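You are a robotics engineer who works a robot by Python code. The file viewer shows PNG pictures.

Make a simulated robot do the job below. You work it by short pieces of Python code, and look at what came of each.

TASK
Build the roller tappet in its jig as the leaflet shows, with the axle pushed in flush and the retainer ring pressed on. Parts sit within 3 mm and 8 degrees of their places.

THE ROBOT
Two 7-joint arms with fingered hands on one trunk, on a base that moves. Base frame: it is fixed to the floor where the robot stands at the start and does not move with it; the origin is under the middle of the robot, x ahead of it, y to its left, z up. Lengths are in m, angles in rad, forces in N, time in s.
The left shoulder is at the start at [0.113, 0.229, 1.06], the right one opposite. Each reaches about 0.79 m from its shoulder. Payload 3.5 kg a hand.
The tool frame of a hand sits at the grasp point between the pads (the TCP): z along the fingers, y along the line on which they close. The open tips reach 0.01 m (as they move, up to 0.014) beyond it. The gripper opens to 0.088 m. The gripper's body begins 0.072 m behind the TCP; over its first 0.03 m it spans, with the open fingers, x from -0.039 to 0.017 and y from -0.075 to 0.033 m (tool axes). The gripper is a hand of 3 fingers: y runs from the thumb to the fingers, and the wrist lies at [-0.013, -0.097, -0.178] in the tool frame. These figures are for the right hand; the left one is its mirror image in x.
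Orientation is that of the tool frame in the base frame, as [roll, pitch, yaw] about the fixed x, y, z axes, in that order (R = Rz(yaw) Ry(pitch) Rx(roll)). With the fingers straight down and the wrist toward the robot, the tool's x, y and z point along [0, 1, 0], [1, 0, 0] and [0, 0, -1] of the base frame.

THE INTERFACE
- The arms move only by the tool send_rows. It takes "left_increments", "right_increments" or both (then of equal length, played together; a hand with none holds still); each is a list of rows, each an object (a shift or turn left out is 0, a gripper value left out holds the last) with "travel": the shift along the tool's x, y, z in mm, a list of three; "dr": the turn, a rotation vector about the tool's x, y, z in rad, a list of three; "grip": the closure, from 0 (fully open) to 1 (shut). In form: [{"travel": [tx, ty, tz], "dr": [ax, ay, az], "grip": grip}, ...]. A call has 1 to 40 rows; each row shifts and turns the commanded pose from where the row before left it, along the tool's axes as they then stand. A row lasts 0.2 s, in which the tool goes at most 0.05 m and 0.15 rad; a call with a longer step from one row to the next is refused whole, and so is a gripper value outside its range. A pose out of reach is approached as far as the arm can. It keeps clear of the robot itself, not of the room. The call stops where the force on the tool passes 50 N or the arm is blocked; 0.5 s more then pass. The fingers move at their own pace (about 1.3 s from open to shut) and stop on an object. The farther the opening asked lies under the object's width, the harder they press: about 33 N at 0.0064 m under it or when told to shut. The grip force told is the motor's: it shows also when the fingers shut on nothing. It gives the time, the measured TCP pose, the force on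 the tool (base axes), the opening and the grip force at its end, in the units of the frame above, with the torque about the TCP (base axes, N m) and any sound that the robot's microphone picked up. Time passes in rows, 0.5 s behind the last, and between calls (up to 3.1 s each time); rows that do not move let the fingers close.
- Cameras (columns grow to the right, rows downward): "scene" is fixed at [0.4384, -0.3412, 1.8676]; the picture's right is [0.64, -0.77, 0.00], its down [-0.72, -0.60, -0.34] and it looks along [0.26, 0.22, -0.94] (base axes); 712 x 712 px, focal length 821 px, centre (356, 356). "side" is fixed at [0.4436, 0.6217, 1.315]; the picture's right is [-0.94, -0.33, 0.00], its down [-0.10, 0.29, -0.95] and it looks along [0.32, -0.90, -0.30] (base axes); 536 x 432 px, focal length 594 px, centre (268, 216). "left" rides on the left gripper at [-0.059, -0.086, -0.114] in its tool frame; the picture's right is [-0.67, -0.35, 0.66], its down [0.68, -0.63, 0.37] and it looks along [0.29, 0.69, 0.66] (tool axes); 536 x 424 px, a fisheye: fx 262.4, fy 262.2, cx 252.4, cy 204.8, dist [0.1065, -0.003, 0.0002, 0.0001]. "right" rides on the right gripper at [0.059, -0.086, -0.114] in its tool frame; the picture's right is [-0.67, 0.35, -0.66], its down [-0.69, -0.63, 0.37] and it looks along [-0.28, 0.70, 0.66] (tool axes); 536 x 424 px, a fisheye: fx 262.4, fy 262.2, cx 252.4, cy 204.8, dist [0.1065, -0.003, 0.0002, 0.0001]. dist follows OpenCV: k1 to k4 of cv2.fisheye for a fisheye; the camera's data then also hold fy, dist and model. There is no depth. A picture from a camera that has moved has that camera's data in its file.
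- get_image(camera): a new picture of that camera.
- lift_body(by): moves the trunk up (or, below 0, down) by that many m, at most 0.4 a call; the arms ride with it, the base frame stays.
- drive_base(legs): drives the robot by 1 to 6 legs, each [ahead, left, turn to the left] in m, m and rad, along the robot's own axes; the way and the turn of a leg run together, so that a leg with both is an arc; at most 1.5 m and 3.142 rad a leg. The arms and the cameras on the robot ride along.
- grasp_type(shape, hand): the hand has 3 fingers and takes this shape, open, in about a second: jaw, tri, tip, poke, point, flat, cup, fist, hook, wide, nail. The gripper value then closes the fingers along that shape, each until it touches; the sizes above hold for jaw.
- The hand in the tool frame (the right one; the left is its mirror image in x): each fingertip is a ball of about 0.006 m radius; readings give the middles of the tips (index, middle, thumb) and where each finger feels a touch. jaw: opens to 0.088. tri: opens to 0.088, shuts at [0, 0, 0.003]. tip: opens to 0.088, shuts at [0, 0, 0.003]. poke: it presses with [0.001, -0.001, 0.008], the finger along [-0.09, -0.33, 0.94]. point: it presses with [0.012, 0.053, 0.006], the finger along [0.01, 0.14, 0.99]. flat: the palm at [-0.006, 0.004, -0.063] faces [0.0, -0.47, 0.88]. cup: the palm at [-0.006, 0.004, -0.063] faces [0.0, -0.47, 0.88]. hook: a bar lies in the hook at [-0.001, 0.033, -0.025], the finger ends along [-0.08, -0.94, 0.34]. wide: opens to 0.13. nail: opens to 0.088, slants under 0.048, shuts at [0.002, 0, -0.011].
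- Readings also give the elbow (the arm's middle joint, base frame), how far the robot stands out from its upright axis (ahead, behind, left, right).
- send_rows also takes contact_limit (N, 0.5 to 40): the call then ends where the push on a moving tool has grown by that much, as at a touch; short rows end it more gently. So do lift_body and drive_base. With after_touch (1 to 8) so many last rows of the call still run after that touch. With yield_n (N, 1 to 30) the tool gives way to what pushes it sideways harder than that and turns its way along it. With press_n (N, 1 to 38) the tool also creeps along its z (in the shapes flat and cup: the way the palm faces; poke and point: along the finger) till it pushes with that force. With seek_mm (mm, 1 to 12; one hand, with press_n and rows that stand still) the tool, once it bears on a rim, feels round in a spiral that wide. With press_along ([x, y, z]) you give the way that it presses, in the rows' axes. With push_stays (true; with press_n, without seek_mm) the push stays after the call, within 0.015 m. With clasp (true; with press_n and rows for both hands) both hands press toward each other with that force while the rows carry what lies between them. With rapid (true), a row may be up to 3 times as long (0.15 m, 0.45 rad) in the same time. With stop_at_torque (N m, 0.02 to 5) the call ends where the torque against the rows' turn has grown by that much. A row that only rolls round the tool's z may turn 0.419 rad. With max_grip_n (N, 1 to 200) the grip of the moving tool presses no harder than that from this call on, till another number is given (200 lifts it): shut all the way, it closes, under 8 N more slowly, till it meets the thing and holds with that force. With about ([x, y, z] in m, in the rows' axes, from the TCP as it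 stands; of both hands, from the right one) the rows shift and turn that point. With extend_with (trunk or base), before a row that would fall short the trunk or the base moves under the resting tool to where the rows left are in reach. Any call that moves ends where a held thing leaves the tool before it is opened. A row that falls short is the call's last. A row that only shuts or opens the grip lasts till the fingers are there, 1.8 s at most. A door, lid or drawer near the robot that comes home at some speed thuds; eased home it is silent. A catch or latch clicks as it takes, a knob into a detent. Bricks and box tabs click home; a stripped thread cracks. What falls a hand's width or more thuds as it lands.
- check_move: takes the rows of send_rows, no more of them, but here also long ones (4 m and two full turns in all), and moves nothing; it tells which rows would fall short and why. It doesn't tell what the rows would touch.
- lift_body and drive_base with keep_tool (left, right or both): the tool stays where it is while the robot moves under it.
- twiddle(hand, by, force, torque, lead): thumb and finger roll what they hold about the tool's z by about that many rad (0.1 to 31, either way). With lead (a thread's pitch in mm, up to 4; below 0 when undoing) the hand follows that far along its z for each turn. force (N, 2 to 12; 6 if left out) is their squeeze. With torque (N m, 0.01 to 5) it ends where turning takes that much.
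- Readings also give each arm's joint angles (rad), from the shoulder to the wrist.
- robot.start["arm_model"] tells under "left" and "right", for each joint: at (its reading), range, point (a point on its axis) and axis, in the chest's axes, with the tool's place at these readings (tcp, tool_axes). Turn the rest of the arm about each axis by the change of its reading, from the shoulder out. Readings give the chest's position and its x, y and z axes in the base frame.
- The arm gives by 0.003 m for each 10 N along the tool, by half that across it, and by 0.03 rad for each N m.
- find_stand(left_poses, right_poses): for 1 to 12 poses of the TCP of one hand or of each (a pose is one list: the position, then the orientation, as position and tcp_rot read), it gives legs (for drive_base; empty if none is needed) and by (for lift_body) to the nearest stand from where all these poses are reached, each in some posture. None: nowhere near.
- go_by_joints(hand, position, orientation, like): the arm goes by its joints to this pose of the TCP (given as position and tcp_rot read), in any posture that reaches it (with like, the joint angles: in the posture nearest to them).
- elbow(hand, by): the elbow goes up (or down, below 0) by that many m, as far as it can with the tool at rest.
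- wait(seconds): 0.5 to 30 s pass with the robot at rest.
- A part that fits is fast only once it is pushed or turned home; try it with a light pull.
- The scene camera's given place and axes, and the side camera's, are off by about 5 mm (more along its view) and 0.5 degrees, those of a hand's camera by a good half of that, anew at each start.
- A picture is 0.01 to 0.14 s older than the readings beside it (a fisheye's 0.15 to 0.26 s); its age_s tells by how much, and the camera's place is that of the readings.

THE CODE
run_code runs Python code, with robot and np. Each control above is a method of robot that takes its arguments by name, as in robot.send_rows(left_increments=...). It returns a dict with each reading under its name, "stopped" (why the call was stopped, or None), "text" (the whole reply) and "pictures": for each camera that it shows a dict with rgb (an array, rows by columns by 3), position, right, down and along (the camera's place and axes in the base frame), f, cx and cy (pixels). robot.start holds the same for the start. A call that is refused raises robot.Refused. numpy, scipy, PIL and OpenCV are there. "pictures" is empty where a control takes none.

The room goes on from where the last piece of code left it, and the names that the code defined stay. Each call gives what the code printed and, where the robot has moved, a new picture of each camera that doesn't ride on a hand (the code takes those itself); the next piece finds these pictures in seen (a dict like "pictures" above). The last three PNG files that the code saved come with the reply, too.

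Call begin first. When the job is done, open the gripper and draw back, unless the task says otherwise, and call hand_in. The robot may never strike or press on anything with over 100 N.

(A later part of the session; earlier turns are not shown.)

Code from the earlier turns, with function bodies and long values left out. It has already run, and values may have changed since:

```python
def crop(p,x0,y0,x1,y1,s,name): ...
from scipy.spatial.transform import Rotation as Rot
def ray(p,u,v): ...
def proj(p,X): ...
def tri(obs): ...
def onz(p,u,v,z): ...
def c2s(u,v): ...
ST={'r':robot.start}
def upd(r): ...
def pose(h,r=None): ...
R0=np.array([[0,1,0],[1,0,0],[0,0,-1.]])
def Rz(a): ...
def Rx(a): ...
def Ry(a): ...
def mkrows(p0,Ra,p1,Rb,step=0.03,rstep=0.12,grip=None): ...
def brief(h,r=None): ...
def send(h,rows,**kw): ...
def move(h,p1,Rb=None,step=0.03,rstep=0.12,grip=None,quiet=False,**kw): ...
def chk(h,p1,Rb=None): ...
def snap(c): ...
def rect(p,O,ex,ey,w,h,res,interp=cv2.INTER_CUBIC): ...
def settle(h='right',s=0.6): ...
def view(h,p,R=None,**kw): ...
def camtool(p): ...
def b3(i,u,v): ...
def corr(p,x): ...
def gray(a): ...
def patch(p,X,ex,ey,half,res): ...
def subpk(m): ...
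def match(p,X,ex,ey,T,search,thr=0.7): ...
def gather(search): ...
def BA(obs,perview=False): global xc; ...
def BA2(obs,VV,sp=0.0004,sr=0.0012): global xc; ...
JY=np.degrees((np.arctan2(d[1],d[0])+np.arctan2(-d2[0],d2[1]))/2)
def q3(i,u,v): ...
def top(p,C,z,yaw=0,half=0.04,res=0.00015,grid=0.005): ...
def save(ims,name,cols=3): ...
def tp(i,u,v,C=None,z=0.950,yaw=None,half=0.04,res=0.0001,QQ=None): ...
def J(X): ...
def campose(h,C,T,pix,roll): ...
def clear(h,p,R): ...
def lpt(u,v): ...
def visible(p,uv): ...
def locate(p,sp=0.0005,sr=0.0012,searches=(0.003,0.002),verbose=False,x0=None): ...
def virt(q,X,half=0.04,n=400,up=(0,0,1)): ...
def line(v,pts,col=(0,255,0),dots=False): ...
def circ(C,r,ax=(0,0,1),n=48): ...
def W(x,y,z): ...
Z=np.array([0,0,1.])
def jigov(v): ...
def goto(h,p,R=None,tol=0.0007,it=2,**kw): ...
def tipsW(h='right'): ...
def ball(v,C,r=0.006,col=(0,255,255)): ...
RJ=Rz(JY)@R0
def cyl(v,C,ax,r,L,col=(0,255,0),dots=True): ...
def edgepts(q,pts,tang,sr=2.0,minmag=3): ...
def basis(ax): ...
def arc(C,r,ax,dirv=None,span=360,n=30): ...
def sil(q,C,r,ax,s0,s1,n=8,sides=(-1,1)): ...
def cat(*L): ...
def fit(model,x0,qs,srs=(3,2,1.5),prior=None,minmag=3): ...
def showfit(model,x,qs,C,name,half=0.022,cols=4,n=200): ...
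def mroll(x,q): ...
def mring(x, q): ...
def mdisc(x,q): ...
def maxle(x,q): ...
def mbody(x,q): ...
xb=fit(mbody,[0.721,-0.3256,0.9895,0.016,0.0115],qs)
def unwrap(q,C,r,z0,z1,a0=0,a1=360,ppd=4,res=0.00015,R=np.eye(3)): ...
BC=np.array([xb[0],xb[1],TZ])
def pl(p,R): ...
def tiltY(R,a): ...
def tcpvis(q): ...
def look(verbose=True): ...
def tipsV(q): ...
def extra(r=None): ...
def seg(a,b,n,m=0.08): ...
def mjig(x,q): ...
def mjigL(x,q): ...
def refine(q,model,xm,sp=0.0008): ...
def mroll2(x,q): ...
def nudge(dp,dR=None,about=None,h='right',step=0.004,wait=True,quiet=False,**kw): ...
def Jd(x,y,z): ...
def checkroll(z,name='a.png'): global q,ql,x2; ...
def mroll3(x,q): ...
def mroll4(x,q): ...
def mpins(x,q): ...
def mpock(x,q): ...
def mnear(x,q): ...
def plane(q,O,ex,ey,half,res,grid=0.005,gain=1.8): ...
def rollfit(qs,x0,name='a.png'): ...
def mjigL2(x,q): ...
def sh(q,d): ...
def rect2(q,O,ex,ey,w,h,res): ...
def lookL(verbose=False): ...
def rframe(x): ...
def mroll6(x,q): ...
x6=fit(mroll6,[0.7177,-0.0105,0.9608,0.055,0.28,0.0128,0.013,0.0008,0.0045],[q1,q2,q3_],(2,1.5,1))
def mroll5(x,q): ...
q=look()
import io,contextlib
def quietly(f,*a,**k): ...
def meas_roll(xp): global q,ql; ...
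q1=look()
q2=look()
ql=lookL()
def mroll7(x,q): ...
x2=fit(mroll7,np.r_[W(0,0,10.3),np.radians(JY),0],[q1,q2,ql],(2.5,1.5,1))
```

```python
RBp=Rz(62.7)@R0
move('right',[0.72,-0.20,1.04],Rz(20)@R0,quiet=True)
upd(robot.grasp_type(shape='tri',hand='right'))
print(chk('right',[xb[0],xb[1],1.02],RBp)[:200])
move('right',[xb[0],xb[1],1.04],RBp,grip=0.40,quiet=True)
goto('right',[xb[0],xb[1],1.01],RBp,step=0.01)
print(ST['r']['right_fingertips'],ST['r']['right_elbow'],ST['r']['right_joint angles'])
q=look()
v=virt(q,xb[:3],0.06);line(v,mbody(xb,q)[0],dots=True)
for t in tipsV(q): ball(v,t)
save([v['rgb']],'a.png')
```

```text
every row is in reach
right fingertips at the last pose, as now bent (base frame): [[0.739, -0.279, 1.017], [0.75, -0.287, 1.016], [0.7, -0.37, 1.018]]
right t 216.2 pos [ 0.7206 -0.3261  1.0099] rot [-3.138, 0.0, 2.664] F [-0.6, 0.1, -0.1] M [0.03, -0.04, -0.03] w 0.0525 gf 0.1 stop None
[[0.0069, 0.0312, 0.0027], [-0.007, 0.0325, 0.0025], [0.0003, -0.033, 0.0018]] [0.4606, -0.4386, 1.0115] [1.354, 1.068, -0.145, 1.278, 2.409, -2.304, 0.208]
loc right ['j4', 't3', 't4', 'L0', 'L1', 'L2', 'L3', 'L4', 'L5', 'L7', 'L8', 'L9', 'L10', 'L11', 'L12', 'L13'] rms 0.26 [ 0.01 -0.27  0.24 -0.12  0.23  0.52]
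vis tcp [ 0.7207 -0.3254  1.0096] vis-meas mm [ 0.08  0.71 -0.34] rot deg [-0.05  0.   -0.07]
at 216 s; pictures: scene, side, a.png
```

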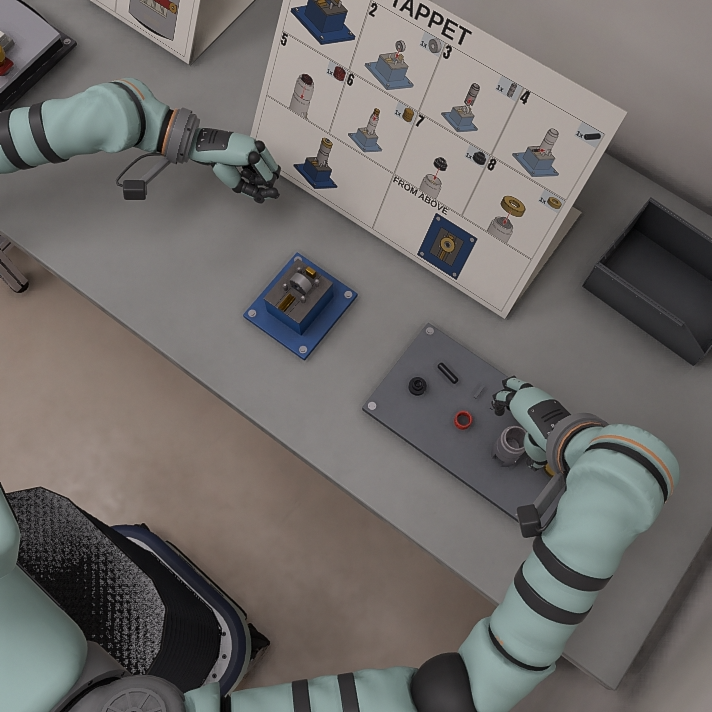

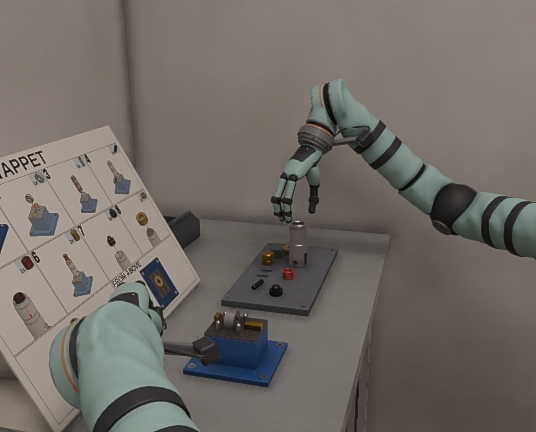

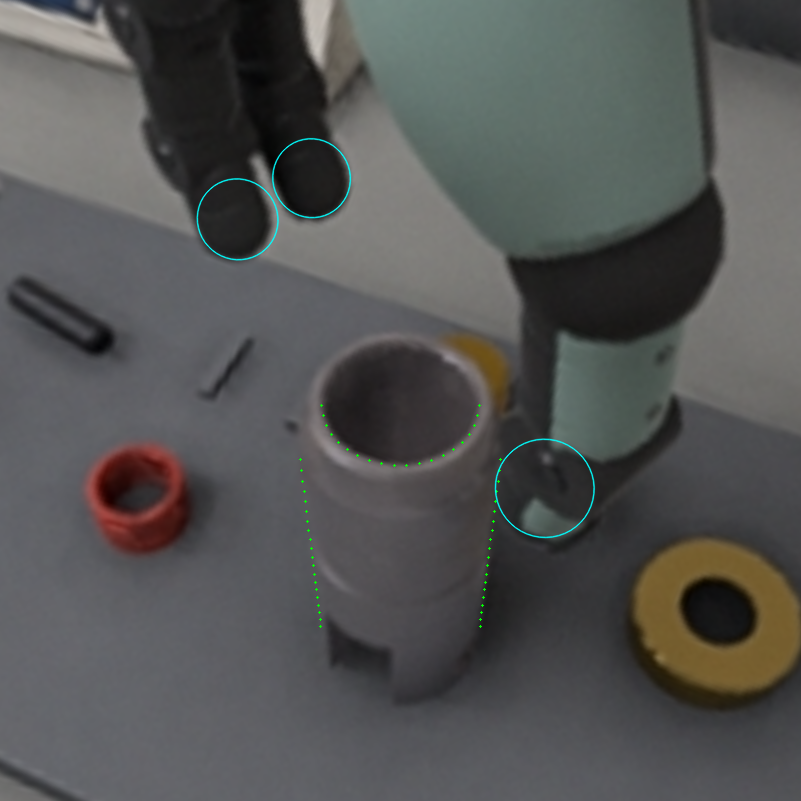

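```python
pb=np.array([xb[0],xb[1],0.972])-RBp@[0,0.0005,0]
goto('right',pb,RBp,step=0.006,contact_limit=4)
q=look();e=pb-q['vp'];e[2]=0;print(e)
if np.linalg.norm(e)>0.0006: nudge(e)
qb0=look()
send('right',[{'grip':0.56},{'grip':0.56}],max_grip_n=7.5)
send('right',[{'grip':1.0}],max_grip_n=7.5);settle()
send('right',[{'grip':1.0}],max_grip_n=18);settle();brief('right');extra()
qb1=look()
nudge([0,0,0.03],step=0.006);extra()
qb2=look()
ims=[]
for qq in(qb0,qb1,qb2):
    C=qq['vp']+qq['vR']@(qb0['vR'].T@(xb[:3]-qb0['vp']))
    v=virt(qq,C-[0,0,0.03],0.045,260);line(v,mbody(np.r_[C,xb[3:]],qq)[0],dots=True);ims.append(v['rgb'])
save(ims,'a.png')
```

```text
right t 220.9 pos [ 0.7221 -0.3263  0.9722] rot [3.141, 0.001, 2.664] F [-0.4, 0.0, 0.0] M [-0.03, -0.01, 0.03] w 0.0525 gf 0.0 stop None
loc right ['t4', 'L0', 'L1', 'L2', 'L3', 'L4', 'L5', 'L6', 'L7', 'L8', 'L9', 'L10', 'L11', 'L12', 'L13'] rms 0.08 [-0.34 -0.31 -0.76 -0.02  0.32  0.91]
vis tcp [ 0.7214 -0.325   0.9721] vis-meas mm [-0.73  1.33 -0.06] rot deg [-0.02  0.02 -0.12]
[-0.0005 -0.0017  0.    ]
right t 222.1 pos [ 0.7214 -0.3279  0.9719] rot [3.141, 0.001, 2.664] F [0.9, -0.2, 0.8] M [0.0, 0.01, 0.0] w 0.0525 gf 0.0 stop None
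   meanF [0.15, 0.39, -0.06]
loc right ['t4', 'L0', 'L1', 'L2', 'L3', 'L4', 'L5', 'L6', 'L7', 'L8', 'L9', 'L10', 'L11', 'L12', 'L13'] rms 0.08 [-0.94 -0.06  0.5  -0.26 -0.32  2.43]
vis tcp [ 0.7214 -0.3267  0.973 ] vis-meas mm [0.01 1.2  1.1 ] rot deg [-0.05  0.08 -0.14]
right t 226.5 pos [ 0.7216 -0.3279  0.9717] rot [3.141, 0.001, 2.664] F [0.2, 0.3, 0.8] M [0.0, -0.02, 0.01] w 0.0257 gf 13.0 stop None
   right_mean force: [0.26, 0.22, -0.33]
   right_fingertips: [[0.0074, 0.0186, 0.0028], [-0.0087, 0.0178, 0.0033], [0.0002, -0.019, 0.0021]]
   right_touch: [[0.0064, 0.0148, 0.0031], [-0.0063, 0.0153, 0.0029], [0.0009, -0.0149, 0.0013]]
loc right ['t4', 'L0', 'L1', 'L2', 'L3', 'L4', 'L5', 'L6', 'L7', 'L8', 'L9', 'L10', 'L11', 'L12', 'L13'] rms 0.08 [-0.79  0.03  0.45 -0.31 -0.29  2.44]
vis tcp [ 0.7216 -0.3268  0.9729] vis-meas mm [0.05 1.14 1.24] rot deg [-0.03  0.07 -0.14]
right t 228.6 pos [ 0.7211 -0.328   1.0028] rot [3.141, 0.001, 2.664] F [-1.3, -0.1, -1.8] M [0.03, -0.01, 0.0] w 0.024 gf 18.9 stop None
   meanF [-0.28, 0.09, -2.27]
   right_mean force: [-0.28, 0.09, -2.27]
   right_fingertips: [[0.0071, 0.0189, 0.0027], [-0.007, 0.0186, 0.0032], [0.0002, -0.019, 0.0021]]
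   right_touch: [[0.0073, 0.0163, 0.0025], [-0.0054, 0.0146, 0.0025], [0.0013, -0.0155, 0.0025]]
loc right ['t3', 't4', 'L0', 'L1', 'L2', 'L3', 'L4', 'L5', 'L7', 'L8', 'L9', 'L10', 'L11', 'L12', 'L13'] rms 0.26 [-0.47  0.25 -0.96 -1.14 -1.2   0.88]
vis tcp [ 0.7222 -0.3278  1.0026] vis-meas mm [ 1.11  0.24 -0.17] rot deg [-0.07  0.03 -0.11]
at 229 s; pictures: scene, side, a.png
```

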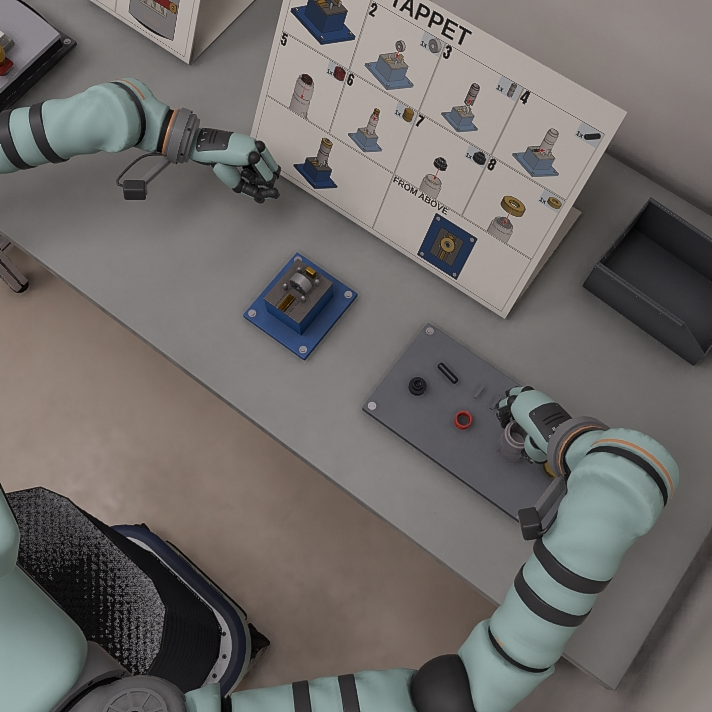

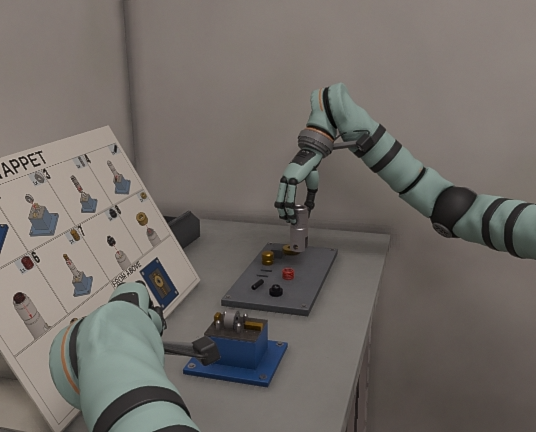

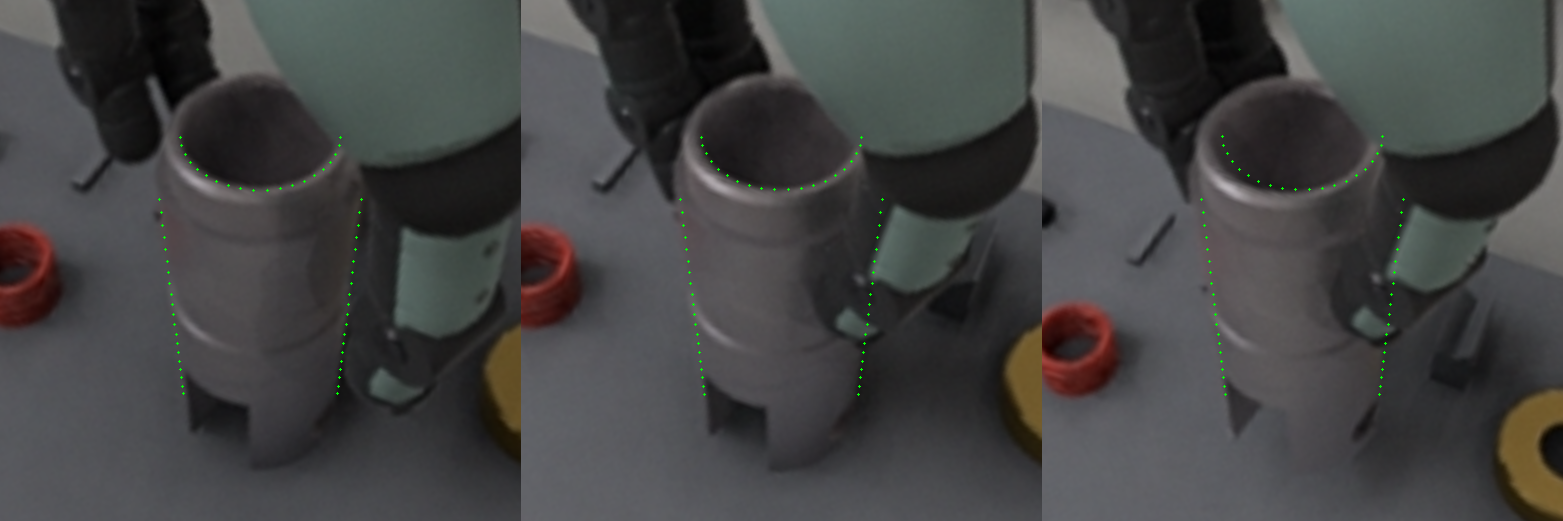

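```python
# body pose in the tool frame: origin at bottom centre, x along the holes
Bo=qb0['vR'].T@(BC-qb0['vp']);BR=qb0['vR'].T@Rz(86.3);print(Bo)
RBq=Rz(JY)@BR.T
nudge([0,0,0.055],step=0.012,quiet=True,wait=False)
print(chk('right',W(0,0,45)-RBq@Bo,RBq)[:100])
move('right',W(0,0,47)-RBq@Bo,RBq,step=0.015,rstep=0.07)
goto('right',W(0,0,32)-RBq@Bo,RBq,step=0.005);extra()
q=look();ql=lookL()
def bframe(x):
    return x[:3],Rot.from_rotvec([x[3],x[4],0]).as_matrix()@Rz(np.degrees(x[5]))
def bpred(q):
    R=q['vR']@BR;z=R[:,2];rv=np.cross(Z,z);Rt=Rot.from_rotvec(rv).as_matrix();Y=Rt.T@R
    return np.r_[q['vp']+q['vR']@Bo,rv[:2],np.arctan2(Y[1,0],Y[0,0])]
BP=dict(r=0.016,hs=0.0073,H=0.078,zs=0.025,zh=0.0093,rh=0.00465)
def mB(x,q):
    O,R=bframe(x);ax=R[:,2];r=BP['r'];hs=BP['hs'];yy=np.sqrt(r*r-hs*hs);T=lambda a,b,c:O+R@np.array([a,b,c])
    d=q['position']-O;L=[]
    if q['cam']=='left':
        L+=[sil(q,O,r,ax,BP.get('z0',0.002),0.05,16)]
        L+=[seg(T(s*hs,yy,BP.get('z0',0.002)),T(s*hs,yy,0.023),8) for s in(-1,1)]
        L+=[arc(T(0,0,BP['zs']),r,ax,R[:,1],40,6)]
    else:
        L+=[sil(q,O,r,ax,0.026,0.066,14,(-1,)),sil(q,O,r,ax,0.004,0.022,8,(1,))]
        L+=[seg(T(s*hs,yy,BP.get('z0',0.002)),T(s*hs,yy,0.023),8) for s in(-1,1)]
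        L+=[arc(T(0,0,BP['zs']),r,ax,R[:,1],40,6),arc(T(0,0,BP['H']),0.0118,ax,d,170,16)]
    return cat(*L)
x1=bpred(q)
def showB(x,qs,z=45,half=0.05,name='a.png'):
    ims=[]
    for qq in qs:
        v=virt(qq,W(0,0,z),half,400);v['rgb']=np.clip(v['rgb']*1.5,0,255).astype(np.uint8);line(v,mB(x,qq)[0],dots=True)
        line(v,mpins([0,0,0.01375,0.003],qq)[0],(255,0,0),True);ims.append(v['rgb'])
    save(ims,name,2)
print(J(x1[:3]),np.degrees(x1[3:]));showB(x1,[q,ql],60,0.06)
```

```text
[0.0005 0.0003 0.0606]
every row is in reach
right fingertips at the last pose, as now bent (base frame): [[0.736, -0.01, 1
right t 235.5 pos [ 0.7175 -0.009   1.0564] rot [-3.141, 0.001, 1.215] F [0.1, -0.1, -3.0] M [0.03, 0.0, 0.0] w 0.023 gf 18.1 stop None
right t 239.1 pos [ 0.7165 -0.0122  1.0428] rot [-3.139, 0.003, 1.216] F [-0.5, 0.2, -3.5] M [0.01, -0.02, 0.04] w 0.0229 gf 17.7 stop None
   right_mean force: [-0.35, -0.49, -2.45]
   right_fingertips: [[0.0069, 0.0189, 0.0029], [-0.0074, 0.0174, 0.0036], [0.0002, -0.019, 0.0021]]
   right_touch: [[0.0068, 0.0156, 0.0031], [-0.0071, 0.0138, 0.0022], [0.0014, -0.0145, 0.0019]]
loc right ['j2', 'j3', 't1', 'L1', 'L2', 'L3', 'L5', 'L8', 'L9', 'L10', 'L11', 'L13'] rms 0.08 [ 0.27  0.38 -0.95 -0.68  0.19 -0.91]
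vis tcp [ 0.7158 -0.012   1.0436] vis-meas mm [-0.68  0.17  0.82] rot deg [-0.   -0.01 -0.02]
[ 0.698  -0.872  33.0238] [-0.1128  0.1344  3.4642]
at 239 s; pictures: scene, side, a.png
```

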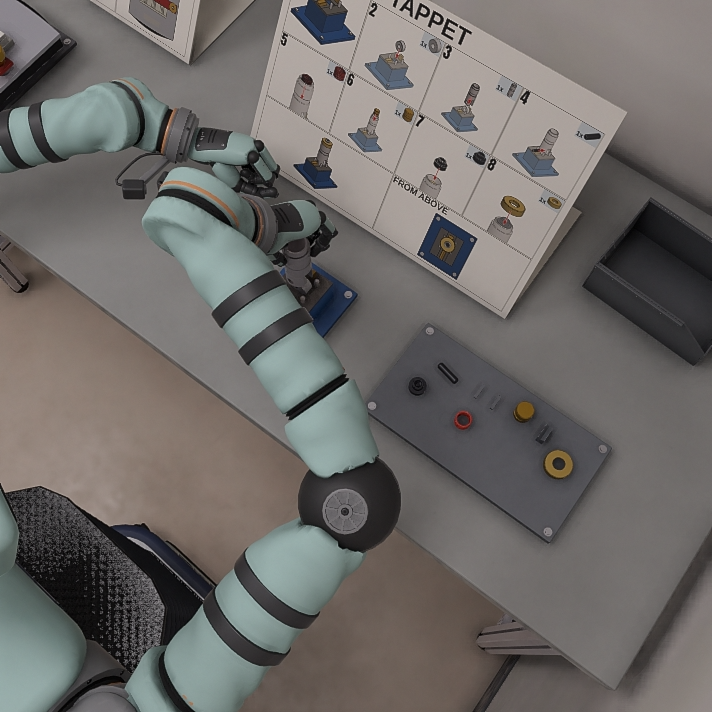

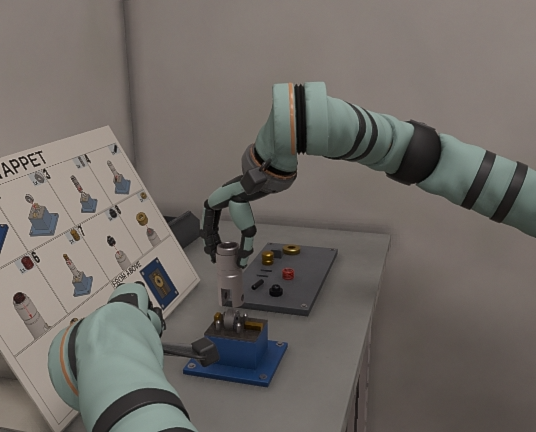

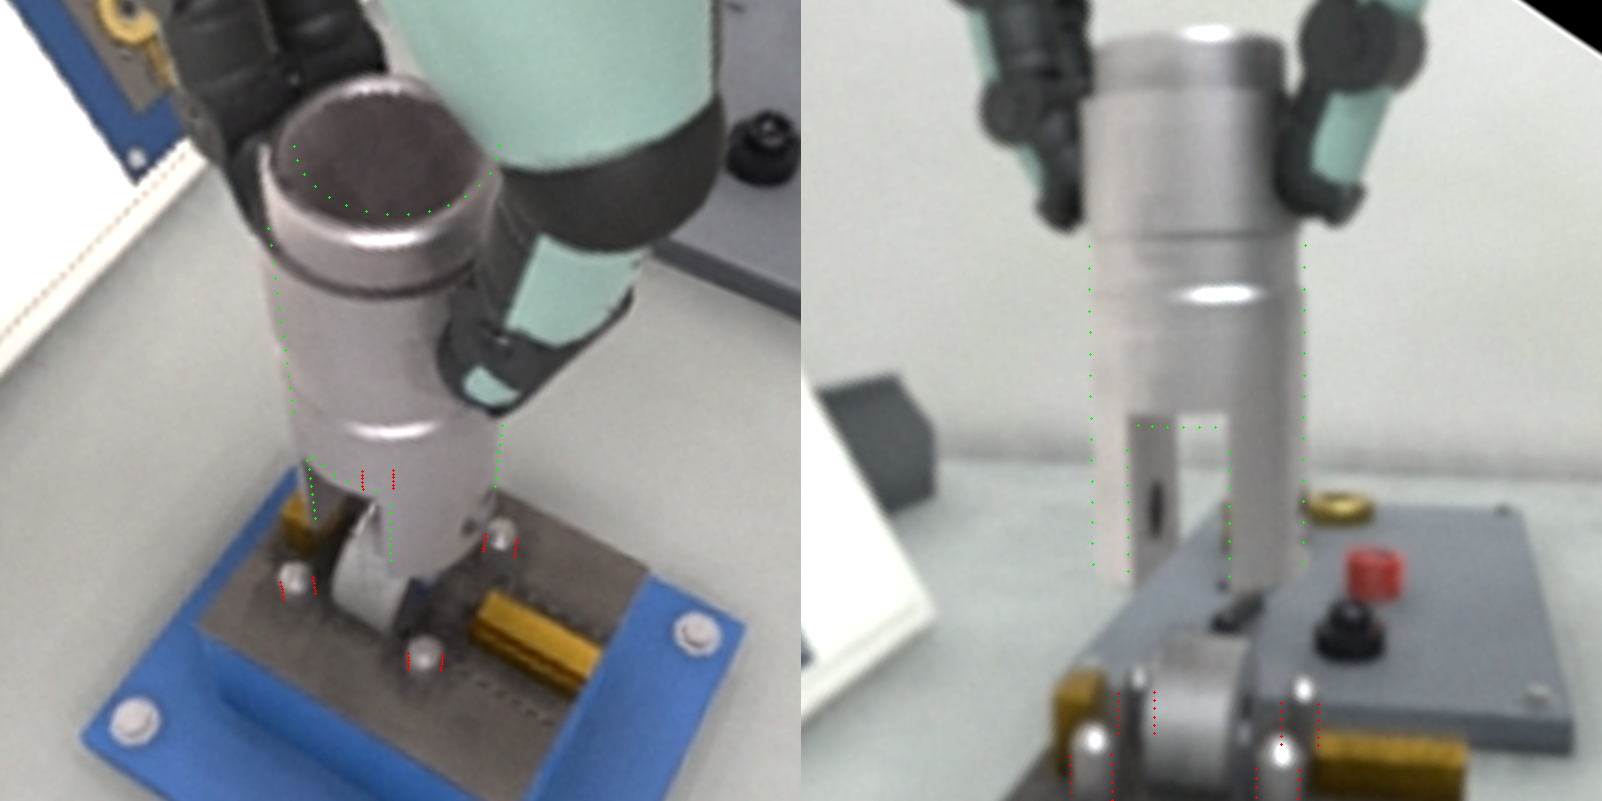

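```python
def mB2(x,q):
    BP['zs']=x[6];BP['hs']=x[7];return mB(x,q)
x0=x1.copy();x0[:3]+=Jd(0,1.8,0)
xx=fit(mB2,np.r_[x0,0.0265,0.0073],[q,ql],(4,3,2,1.5),prior=[.003,.003,.0007,.05,.05,.05,.002,.0005]);mB2(xx,q)
def brep(x): print('bottom',J(x[:3]).round(2),'tilt rx,ry',np.degrees(x[3:5]).round(2),'yaw',round(np.degrees(x[5])-JY,2))
x2=xx[:6];brep(x2);showB(x2,[q,ql],60,0.06)
```

```text
fit n 101 med 0.18 [ 0.7146 -0.0096  0.9814  0.0004  0.0293  0.0428  0.0285  0.0071]
bottom [-0.62  1.45 31.41] tilt rx,ry [0.02 1.68] yaw -1.16
at 239 s; pictures: a.png
```

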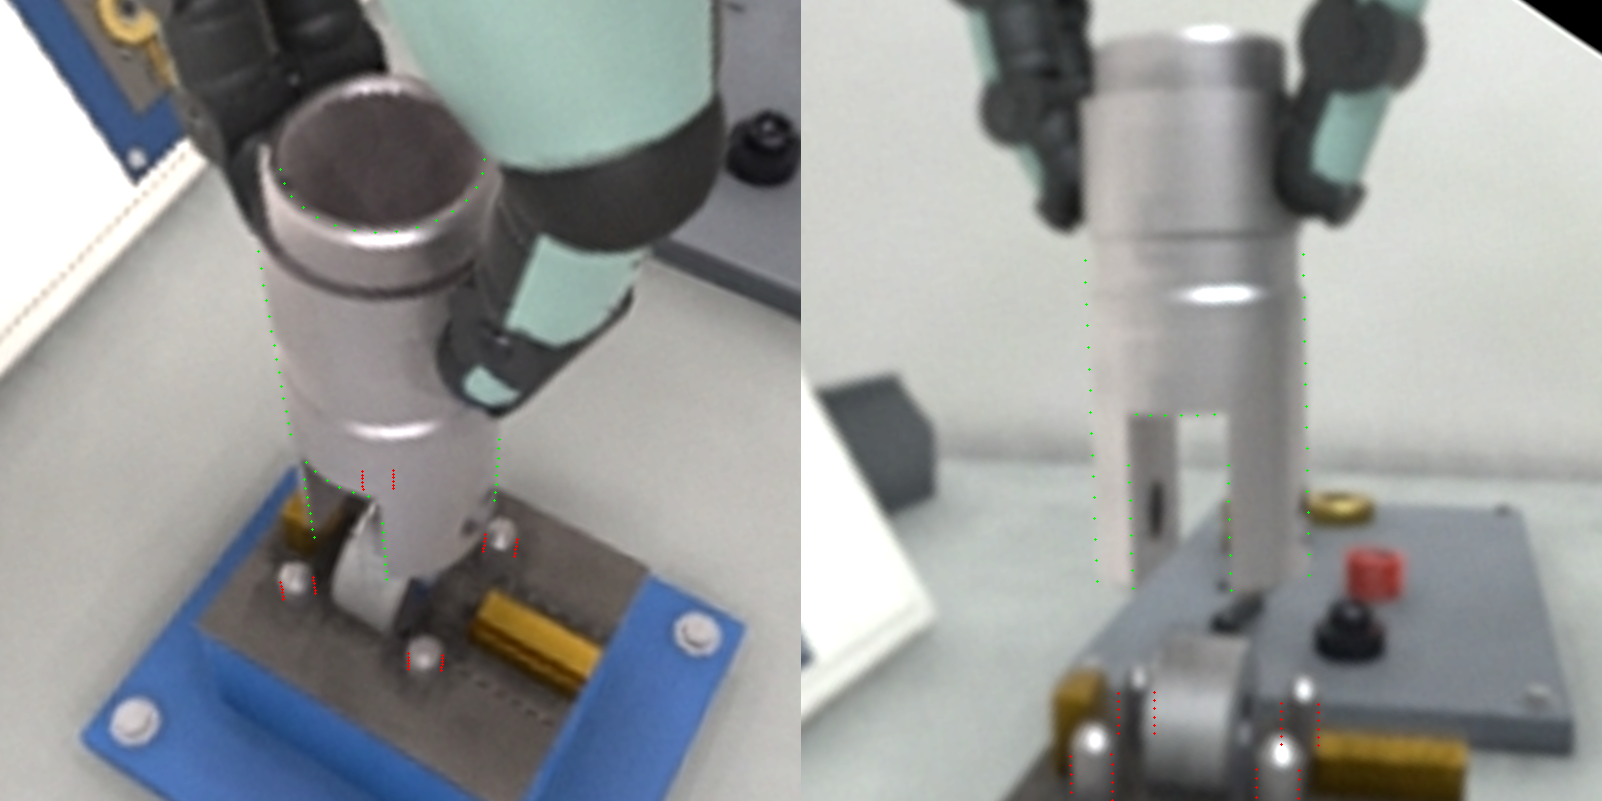

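```python
_lookL=lookL
def lookL(verbose=False): return sh(_lookL(verbose),Jd(0.25,0,-0.65))
ql=sh(ql,Jd(0.25,0,-0.65))
def mB(x,q):
    O,R=bframe(x);ax=R[:,2];r=BP['r'];hs=BP['hs'];yy=np.sqrt(r*r-hs*hs);T=lambda a,b,c:O+R@np.array([a,b,c])
    d=q['position']-O;L=[];dv=lambda a:R@Rz(a)@[1,0,0];low=BP.get('low',True);z0=BP.get('z0',0.002)
    if q['cam']=='left':
        L+=[sil(q,O,r,ax,z0,0.035,12),sil(q,O,r,ax,0.046,0.053,3)]
        L+=[seg(T(s*hs,yy,z0),T(s*hs,yy,0.023),8) for s in(-1,1)]
        L+=[arc(T(0,0,BP['zs']),r,ax,R[:,1],40,6)]
        if low: L+=[seg(T(hs,-yy,0.006),T(hs,-yy,0.022),8),arc(O,r,ax,dv(135),25,6),arc(O,r,ax,dv(50),15,4)]
    else:
        L+=[sil(q,O,r,ax,0.026,0.060,14,(-1,)),sil(q,O,r,ax,0.012,0.026,8,(1,))]
        L+=[seg(T(s*hs,yy,z0),T(s*hs,yy,0.023),8) for s in(-1,1)]
        L+=[arc(T(0,0,BP['zs']),r,ax,R[:,1],40,6),arc(T(0,0,BP['H']),BP['ri'],ax,Rot.from_rotvec(ax*np.radians(-40)).apply(d),250,24)]
        if low: L+=[arc(O,r,ax,dv(150),55,10)]
    return cat(*L)
BP['ri']=0.0118
def mB2(x,q):
    BP['zs']=x[6];BP['hs']=x[7];BP['H']=x[8];BP['ri']=x[9];return mB(x,q)
x0=x2.copy();x0[2]+=0.0018
xx=fit(mB2,np.r_[x0,0.026,0.0073,0.0768,0.012],[q,ql],(3,2,1.5),prior=[.003,.003,.003,.05,.05,.05,.002,.0005,.001,.0005]);mB2(xx,q)
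x2=xx[:6];brep(x2);showB(x2,[q,ql],62,0.05)
```

```text
fit n 136 med 0.21 [ 0.715  -0.0102  0.9841 -0.0143  0.0308  0.0353  0.0254  0.0071  0.0763
  0.0123]
bottom [-0.29  0.76 34.06] tilt rx,ry [-0.82  1.76] yaw -1.59
at 239 s; pictures: a.png
```

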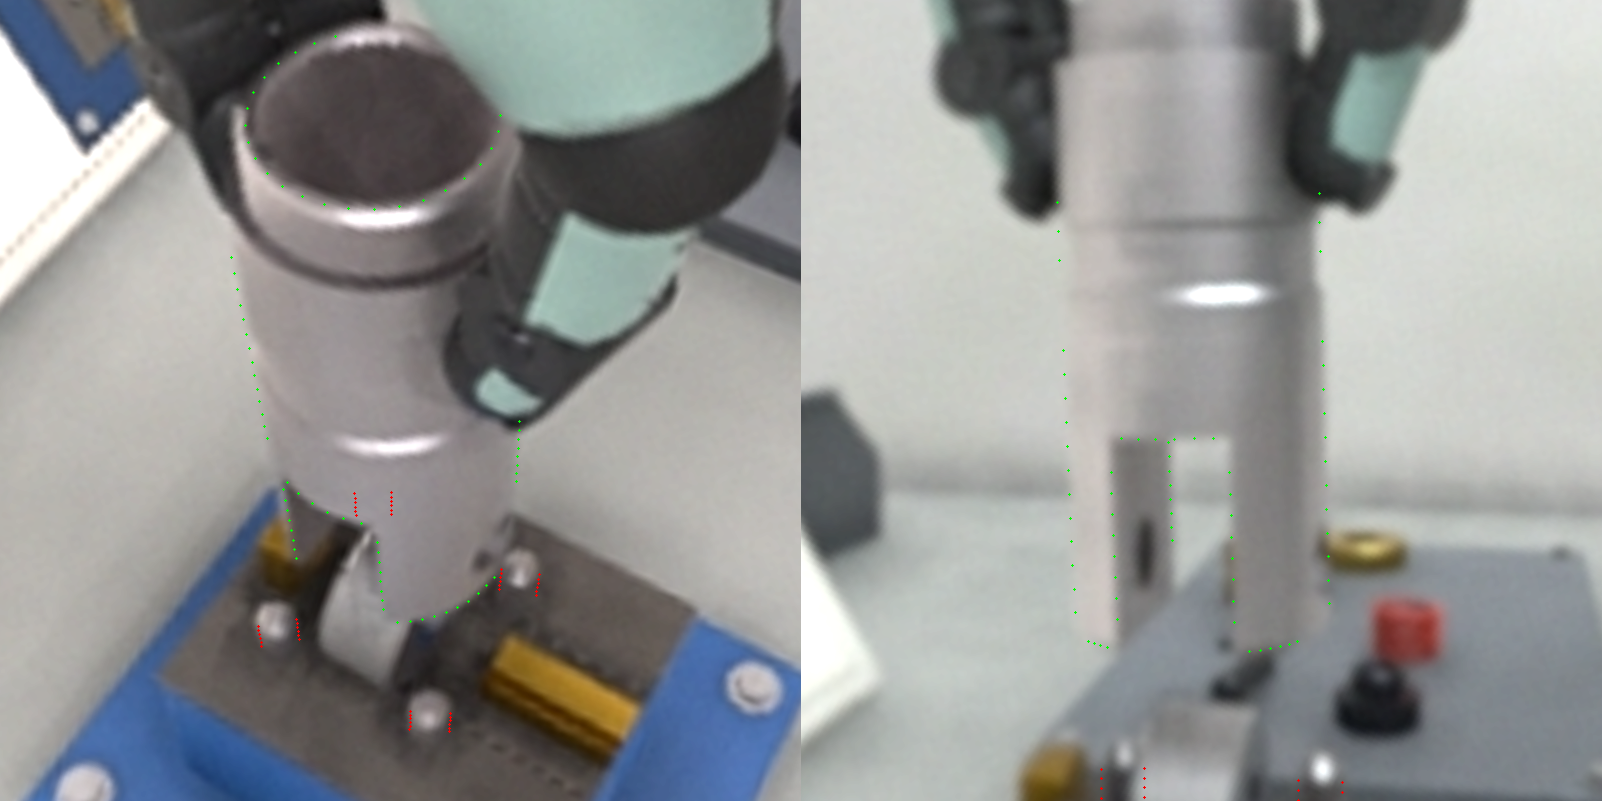

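```python
def meas_body(xp):
    global q,ql
    q=look(False);ql=lookL()
    x=quietly(fit,mB,xp,[q,ql],(2.5,1.5,1.2),prior=[.002,.002,.002,.03,.03,.03]);print('F',ST['r'].get('right_mean force'),'tcp',J(q['vp']).round(2),end=' ');brep(x);return x
def body_step(x,z,gain=1.0,rot=True,**kw):
    O,R=bframe(x);dR=Rz(JY)@R.T if rot else np.eye(3)
    dR=Rot.from_rotvec(Rot.from_matrix(dR).as_rotvec()*gain).as_matrix()
    dp=(W(0,0,z)-O)*[gain,gain,1]
    r=nudge(dp,dR,about=O,quiet=True,**kw)
    xn=x.copy();xn[:3]+=dp
    if rot: xn[3:5]*=(1-gain);xn[5]+=gain*(np.radians(JY)-xn[5])
    return xn,r
for z in(30,26,24.5):
    x2,r=body_step(x2,z,step=0.002);x2=meas_body(x2)
showB(x2,[q,ql],35,0.035)
```

```text
F [0.31, 0.45, -2.58] tcp [-1.12 -2.42 89.24] bottom [-0.5  -0.45 29.62] tilt rx,ry [-0.15  0.14] yaw 1.64
F [0.22, -0.27, -2.32] tcp [-1.49 -2.48 85.46] bottom [-0.44 -0.3  25.65] tilt rx,ry [0.26 0.1 ] yaw 0.24
F [0.17, 0.02, -2.42] tcp [-1.85 -2.2  84.46] bottom [-0.63 -0.02 24.74] tilt rx,ry [-0.45  0.09] yaw -2.23
at 243 s; pictures: scene, side, a.png
```

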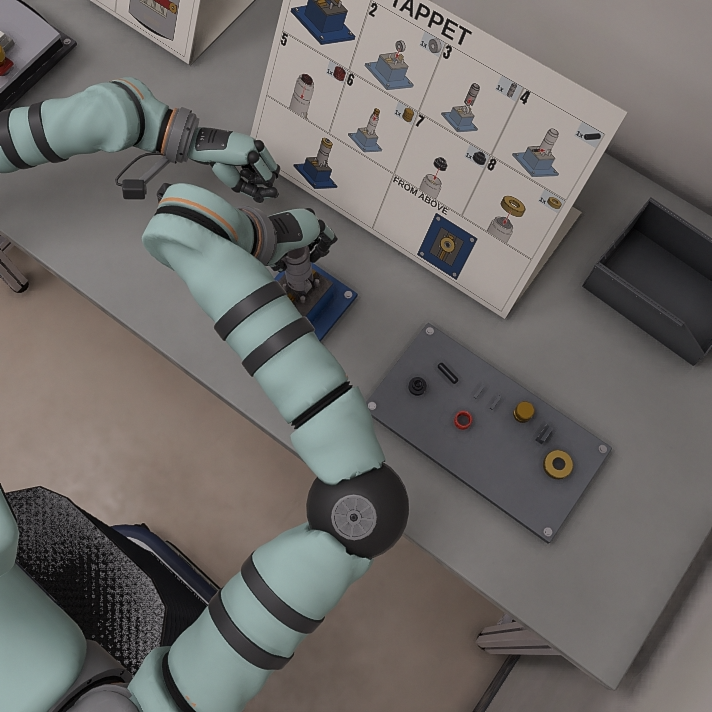

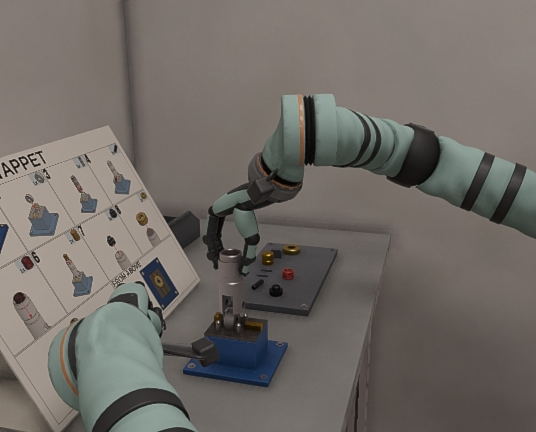

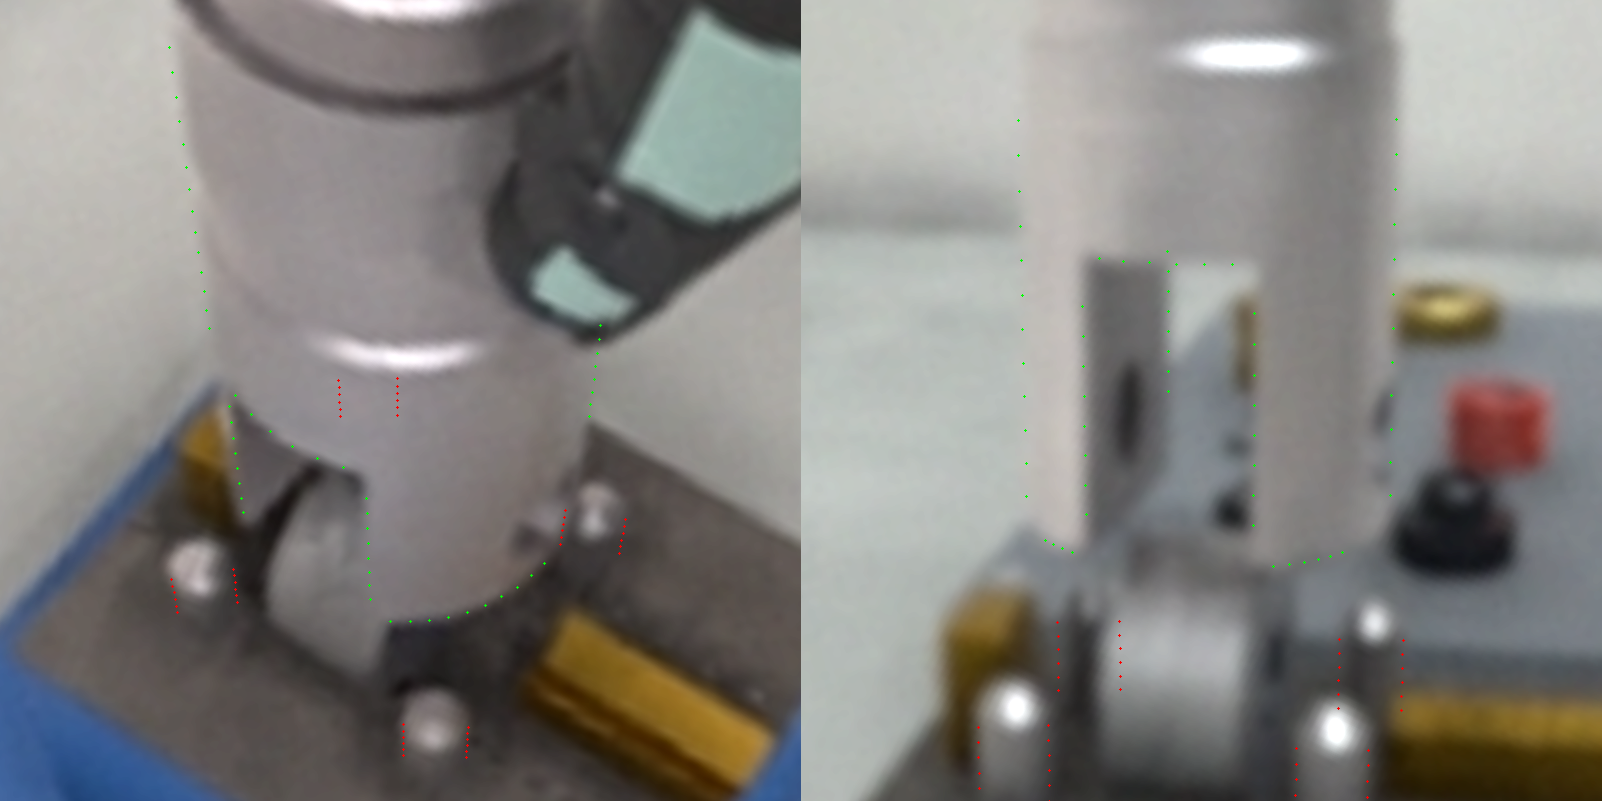

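```python
nudge(Jd(0.55,0,0),Rz(0.8),about=x2[:3],quiet=True);x2[:3]+=Jd(0.55,0,0);x2[5]=np.radians(JY)
def meas_body(xp):
    global q,ql
    q=look(False);ql=lookL()
    x=quietly(fit,mB,xp,[q,ql],(2.5,1.5,1.2),prior=[.002,.002,.002,.004,.004,.006]);print('F',ST['r'].get('right_mean force'),'tcp',J(q['vp']).round(2),end=' ');brep(x);return x
x2=meas_body(x2)
for i in range(10):
    c=J(x2[:3])
    if c[2]<15.5 or ST['r']['right_mean force'][2]>-1.2: break
    z=c[2] if (abs(c[0])>0.45 and c[2]>22.8) else max(c[2]-(1.3 if c[2]>21.5 else 3),14.8)
    x2,r=body_step(x2,z,gain=0.7,rot=False,step=0.001);x2=meas_body(x2)
showB(x2,[q,ql],28,0.035)
```

```text
F [-0.15, -0.03, -2.38] tcp [-0.79 -1.79 84.88] bottom [-0.12 -0.74 25.25] tilt rx,ry [-1.28  0.41] yaw 0.38
F [0.15, 0.22, -2.75] tcp [-0.1  -1.32 82.6 ] bottom [ 0.63 -0.04 23.33] tilt rx,ry [-1.39  0.13] yaw 0.34
F [-0.1, -0.22, -2.43] tcp [-0.78 -0.98 83.08] bottom [ 0.21  0.5  23.64] tilt rx,ry [-1.19  0.05] yaw 0.14
F [-0.04, 0.03, -2.76] tcp [-1.51 -1.48 81.65] bottom [-0.69 -0.15 22.01] tilt rx,ry [-1.24  0.34] yaw 0.02
F [-0.07, 0.24, -2.91] tcp [-1.43 -1.77 80.06] bottom [-0.59 -0.47 20.49] tilt rx,ry [-1.3   0.21] yaw -0.11
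F [0.13, 0.08, -3.17] tcp [-0.65 -1.04 77.24] bottom [ 0.46  0.33 17.55] tilt rx,ry [-1.26 -0.22] yaw -1.05
F [-0.04, -0.16, -1.87] tcp [ 0.29 -0.93 74.92] bottom [ 1.42  0.94 15.15] tilt rx,ry [-0.39 -0.39] yaw -1.3
at 252 s; pictures: scene, side, a.png
```

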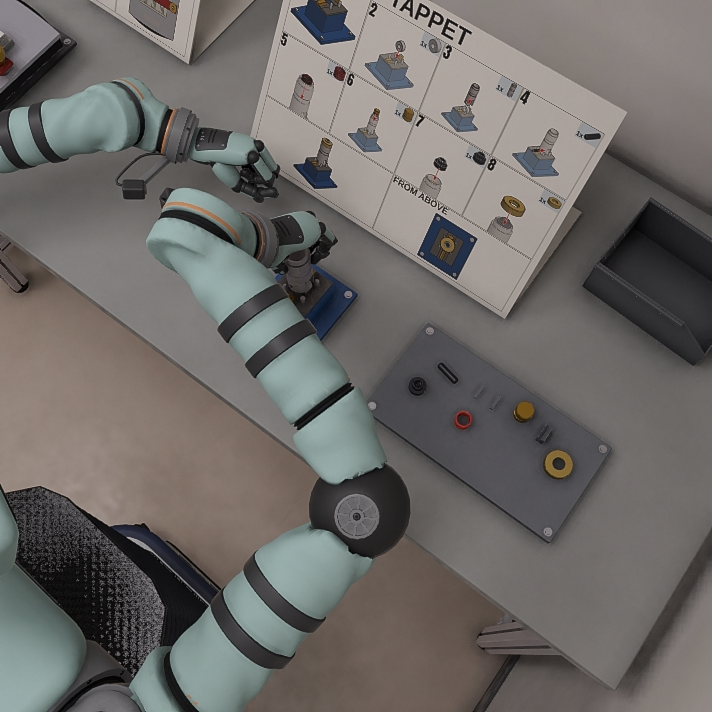

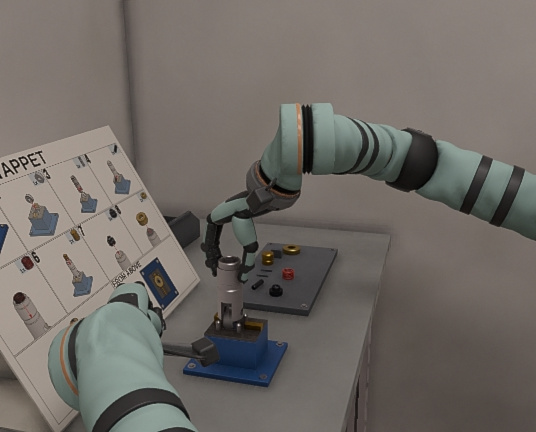

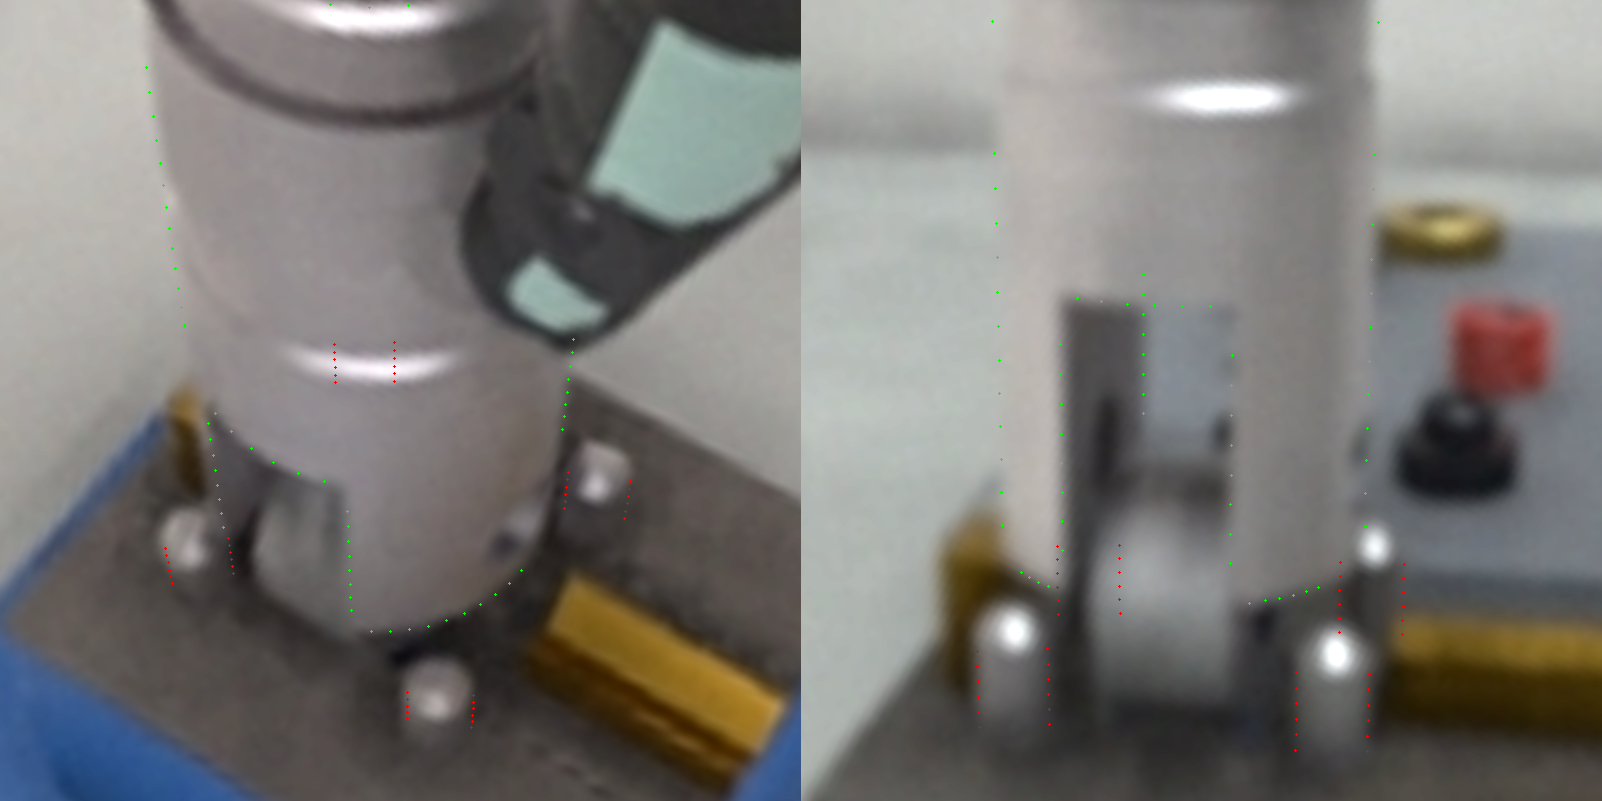

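```python
nudge(Jd(-1.1,-0.7,0),Rx(0.9)@Rz(0.5),about=x2[:3],quiet=True);x2[:3]+=Jd(-1.1,-0.7,0);x2[3]=0;x2[4]=0
x2=meas_body(x2)
for i in range(10):
    c=J(x2[:3])
    if c[2]<9.5 or ST['r']['right_mean force'][2]>0: break
    z=c[2] if (np.hypot(c[0],c[1])>0.8 and c[2]>12.5 and i<4) else c[2]-2
    if z<14: BP['low']=False;BP['z0']=0.014-z/1000
    x2,r=body_step(x2,z,gain=0.6,rot=False,step=0.001);x2=meas_body(x2)
showB(x2,[q,ql],22,0.035)
```

```text
F [0.08, 0.16, -2.59] tcp [-2.   -3.88 74.21] bottom [ 0.18  0.46 15.01] tilt rx,ry [ 1.53 -1.08] yaw -0.12
F [-0.53, 0.01, 0.93] tcp [-2.06 -3.53 73.22] bottom [ 0.73  1.24 14.21] tilt rx,ry [ 2.67 -2.05] yaw -0.43
at 255 s; pictures: scene, side, a.png
```

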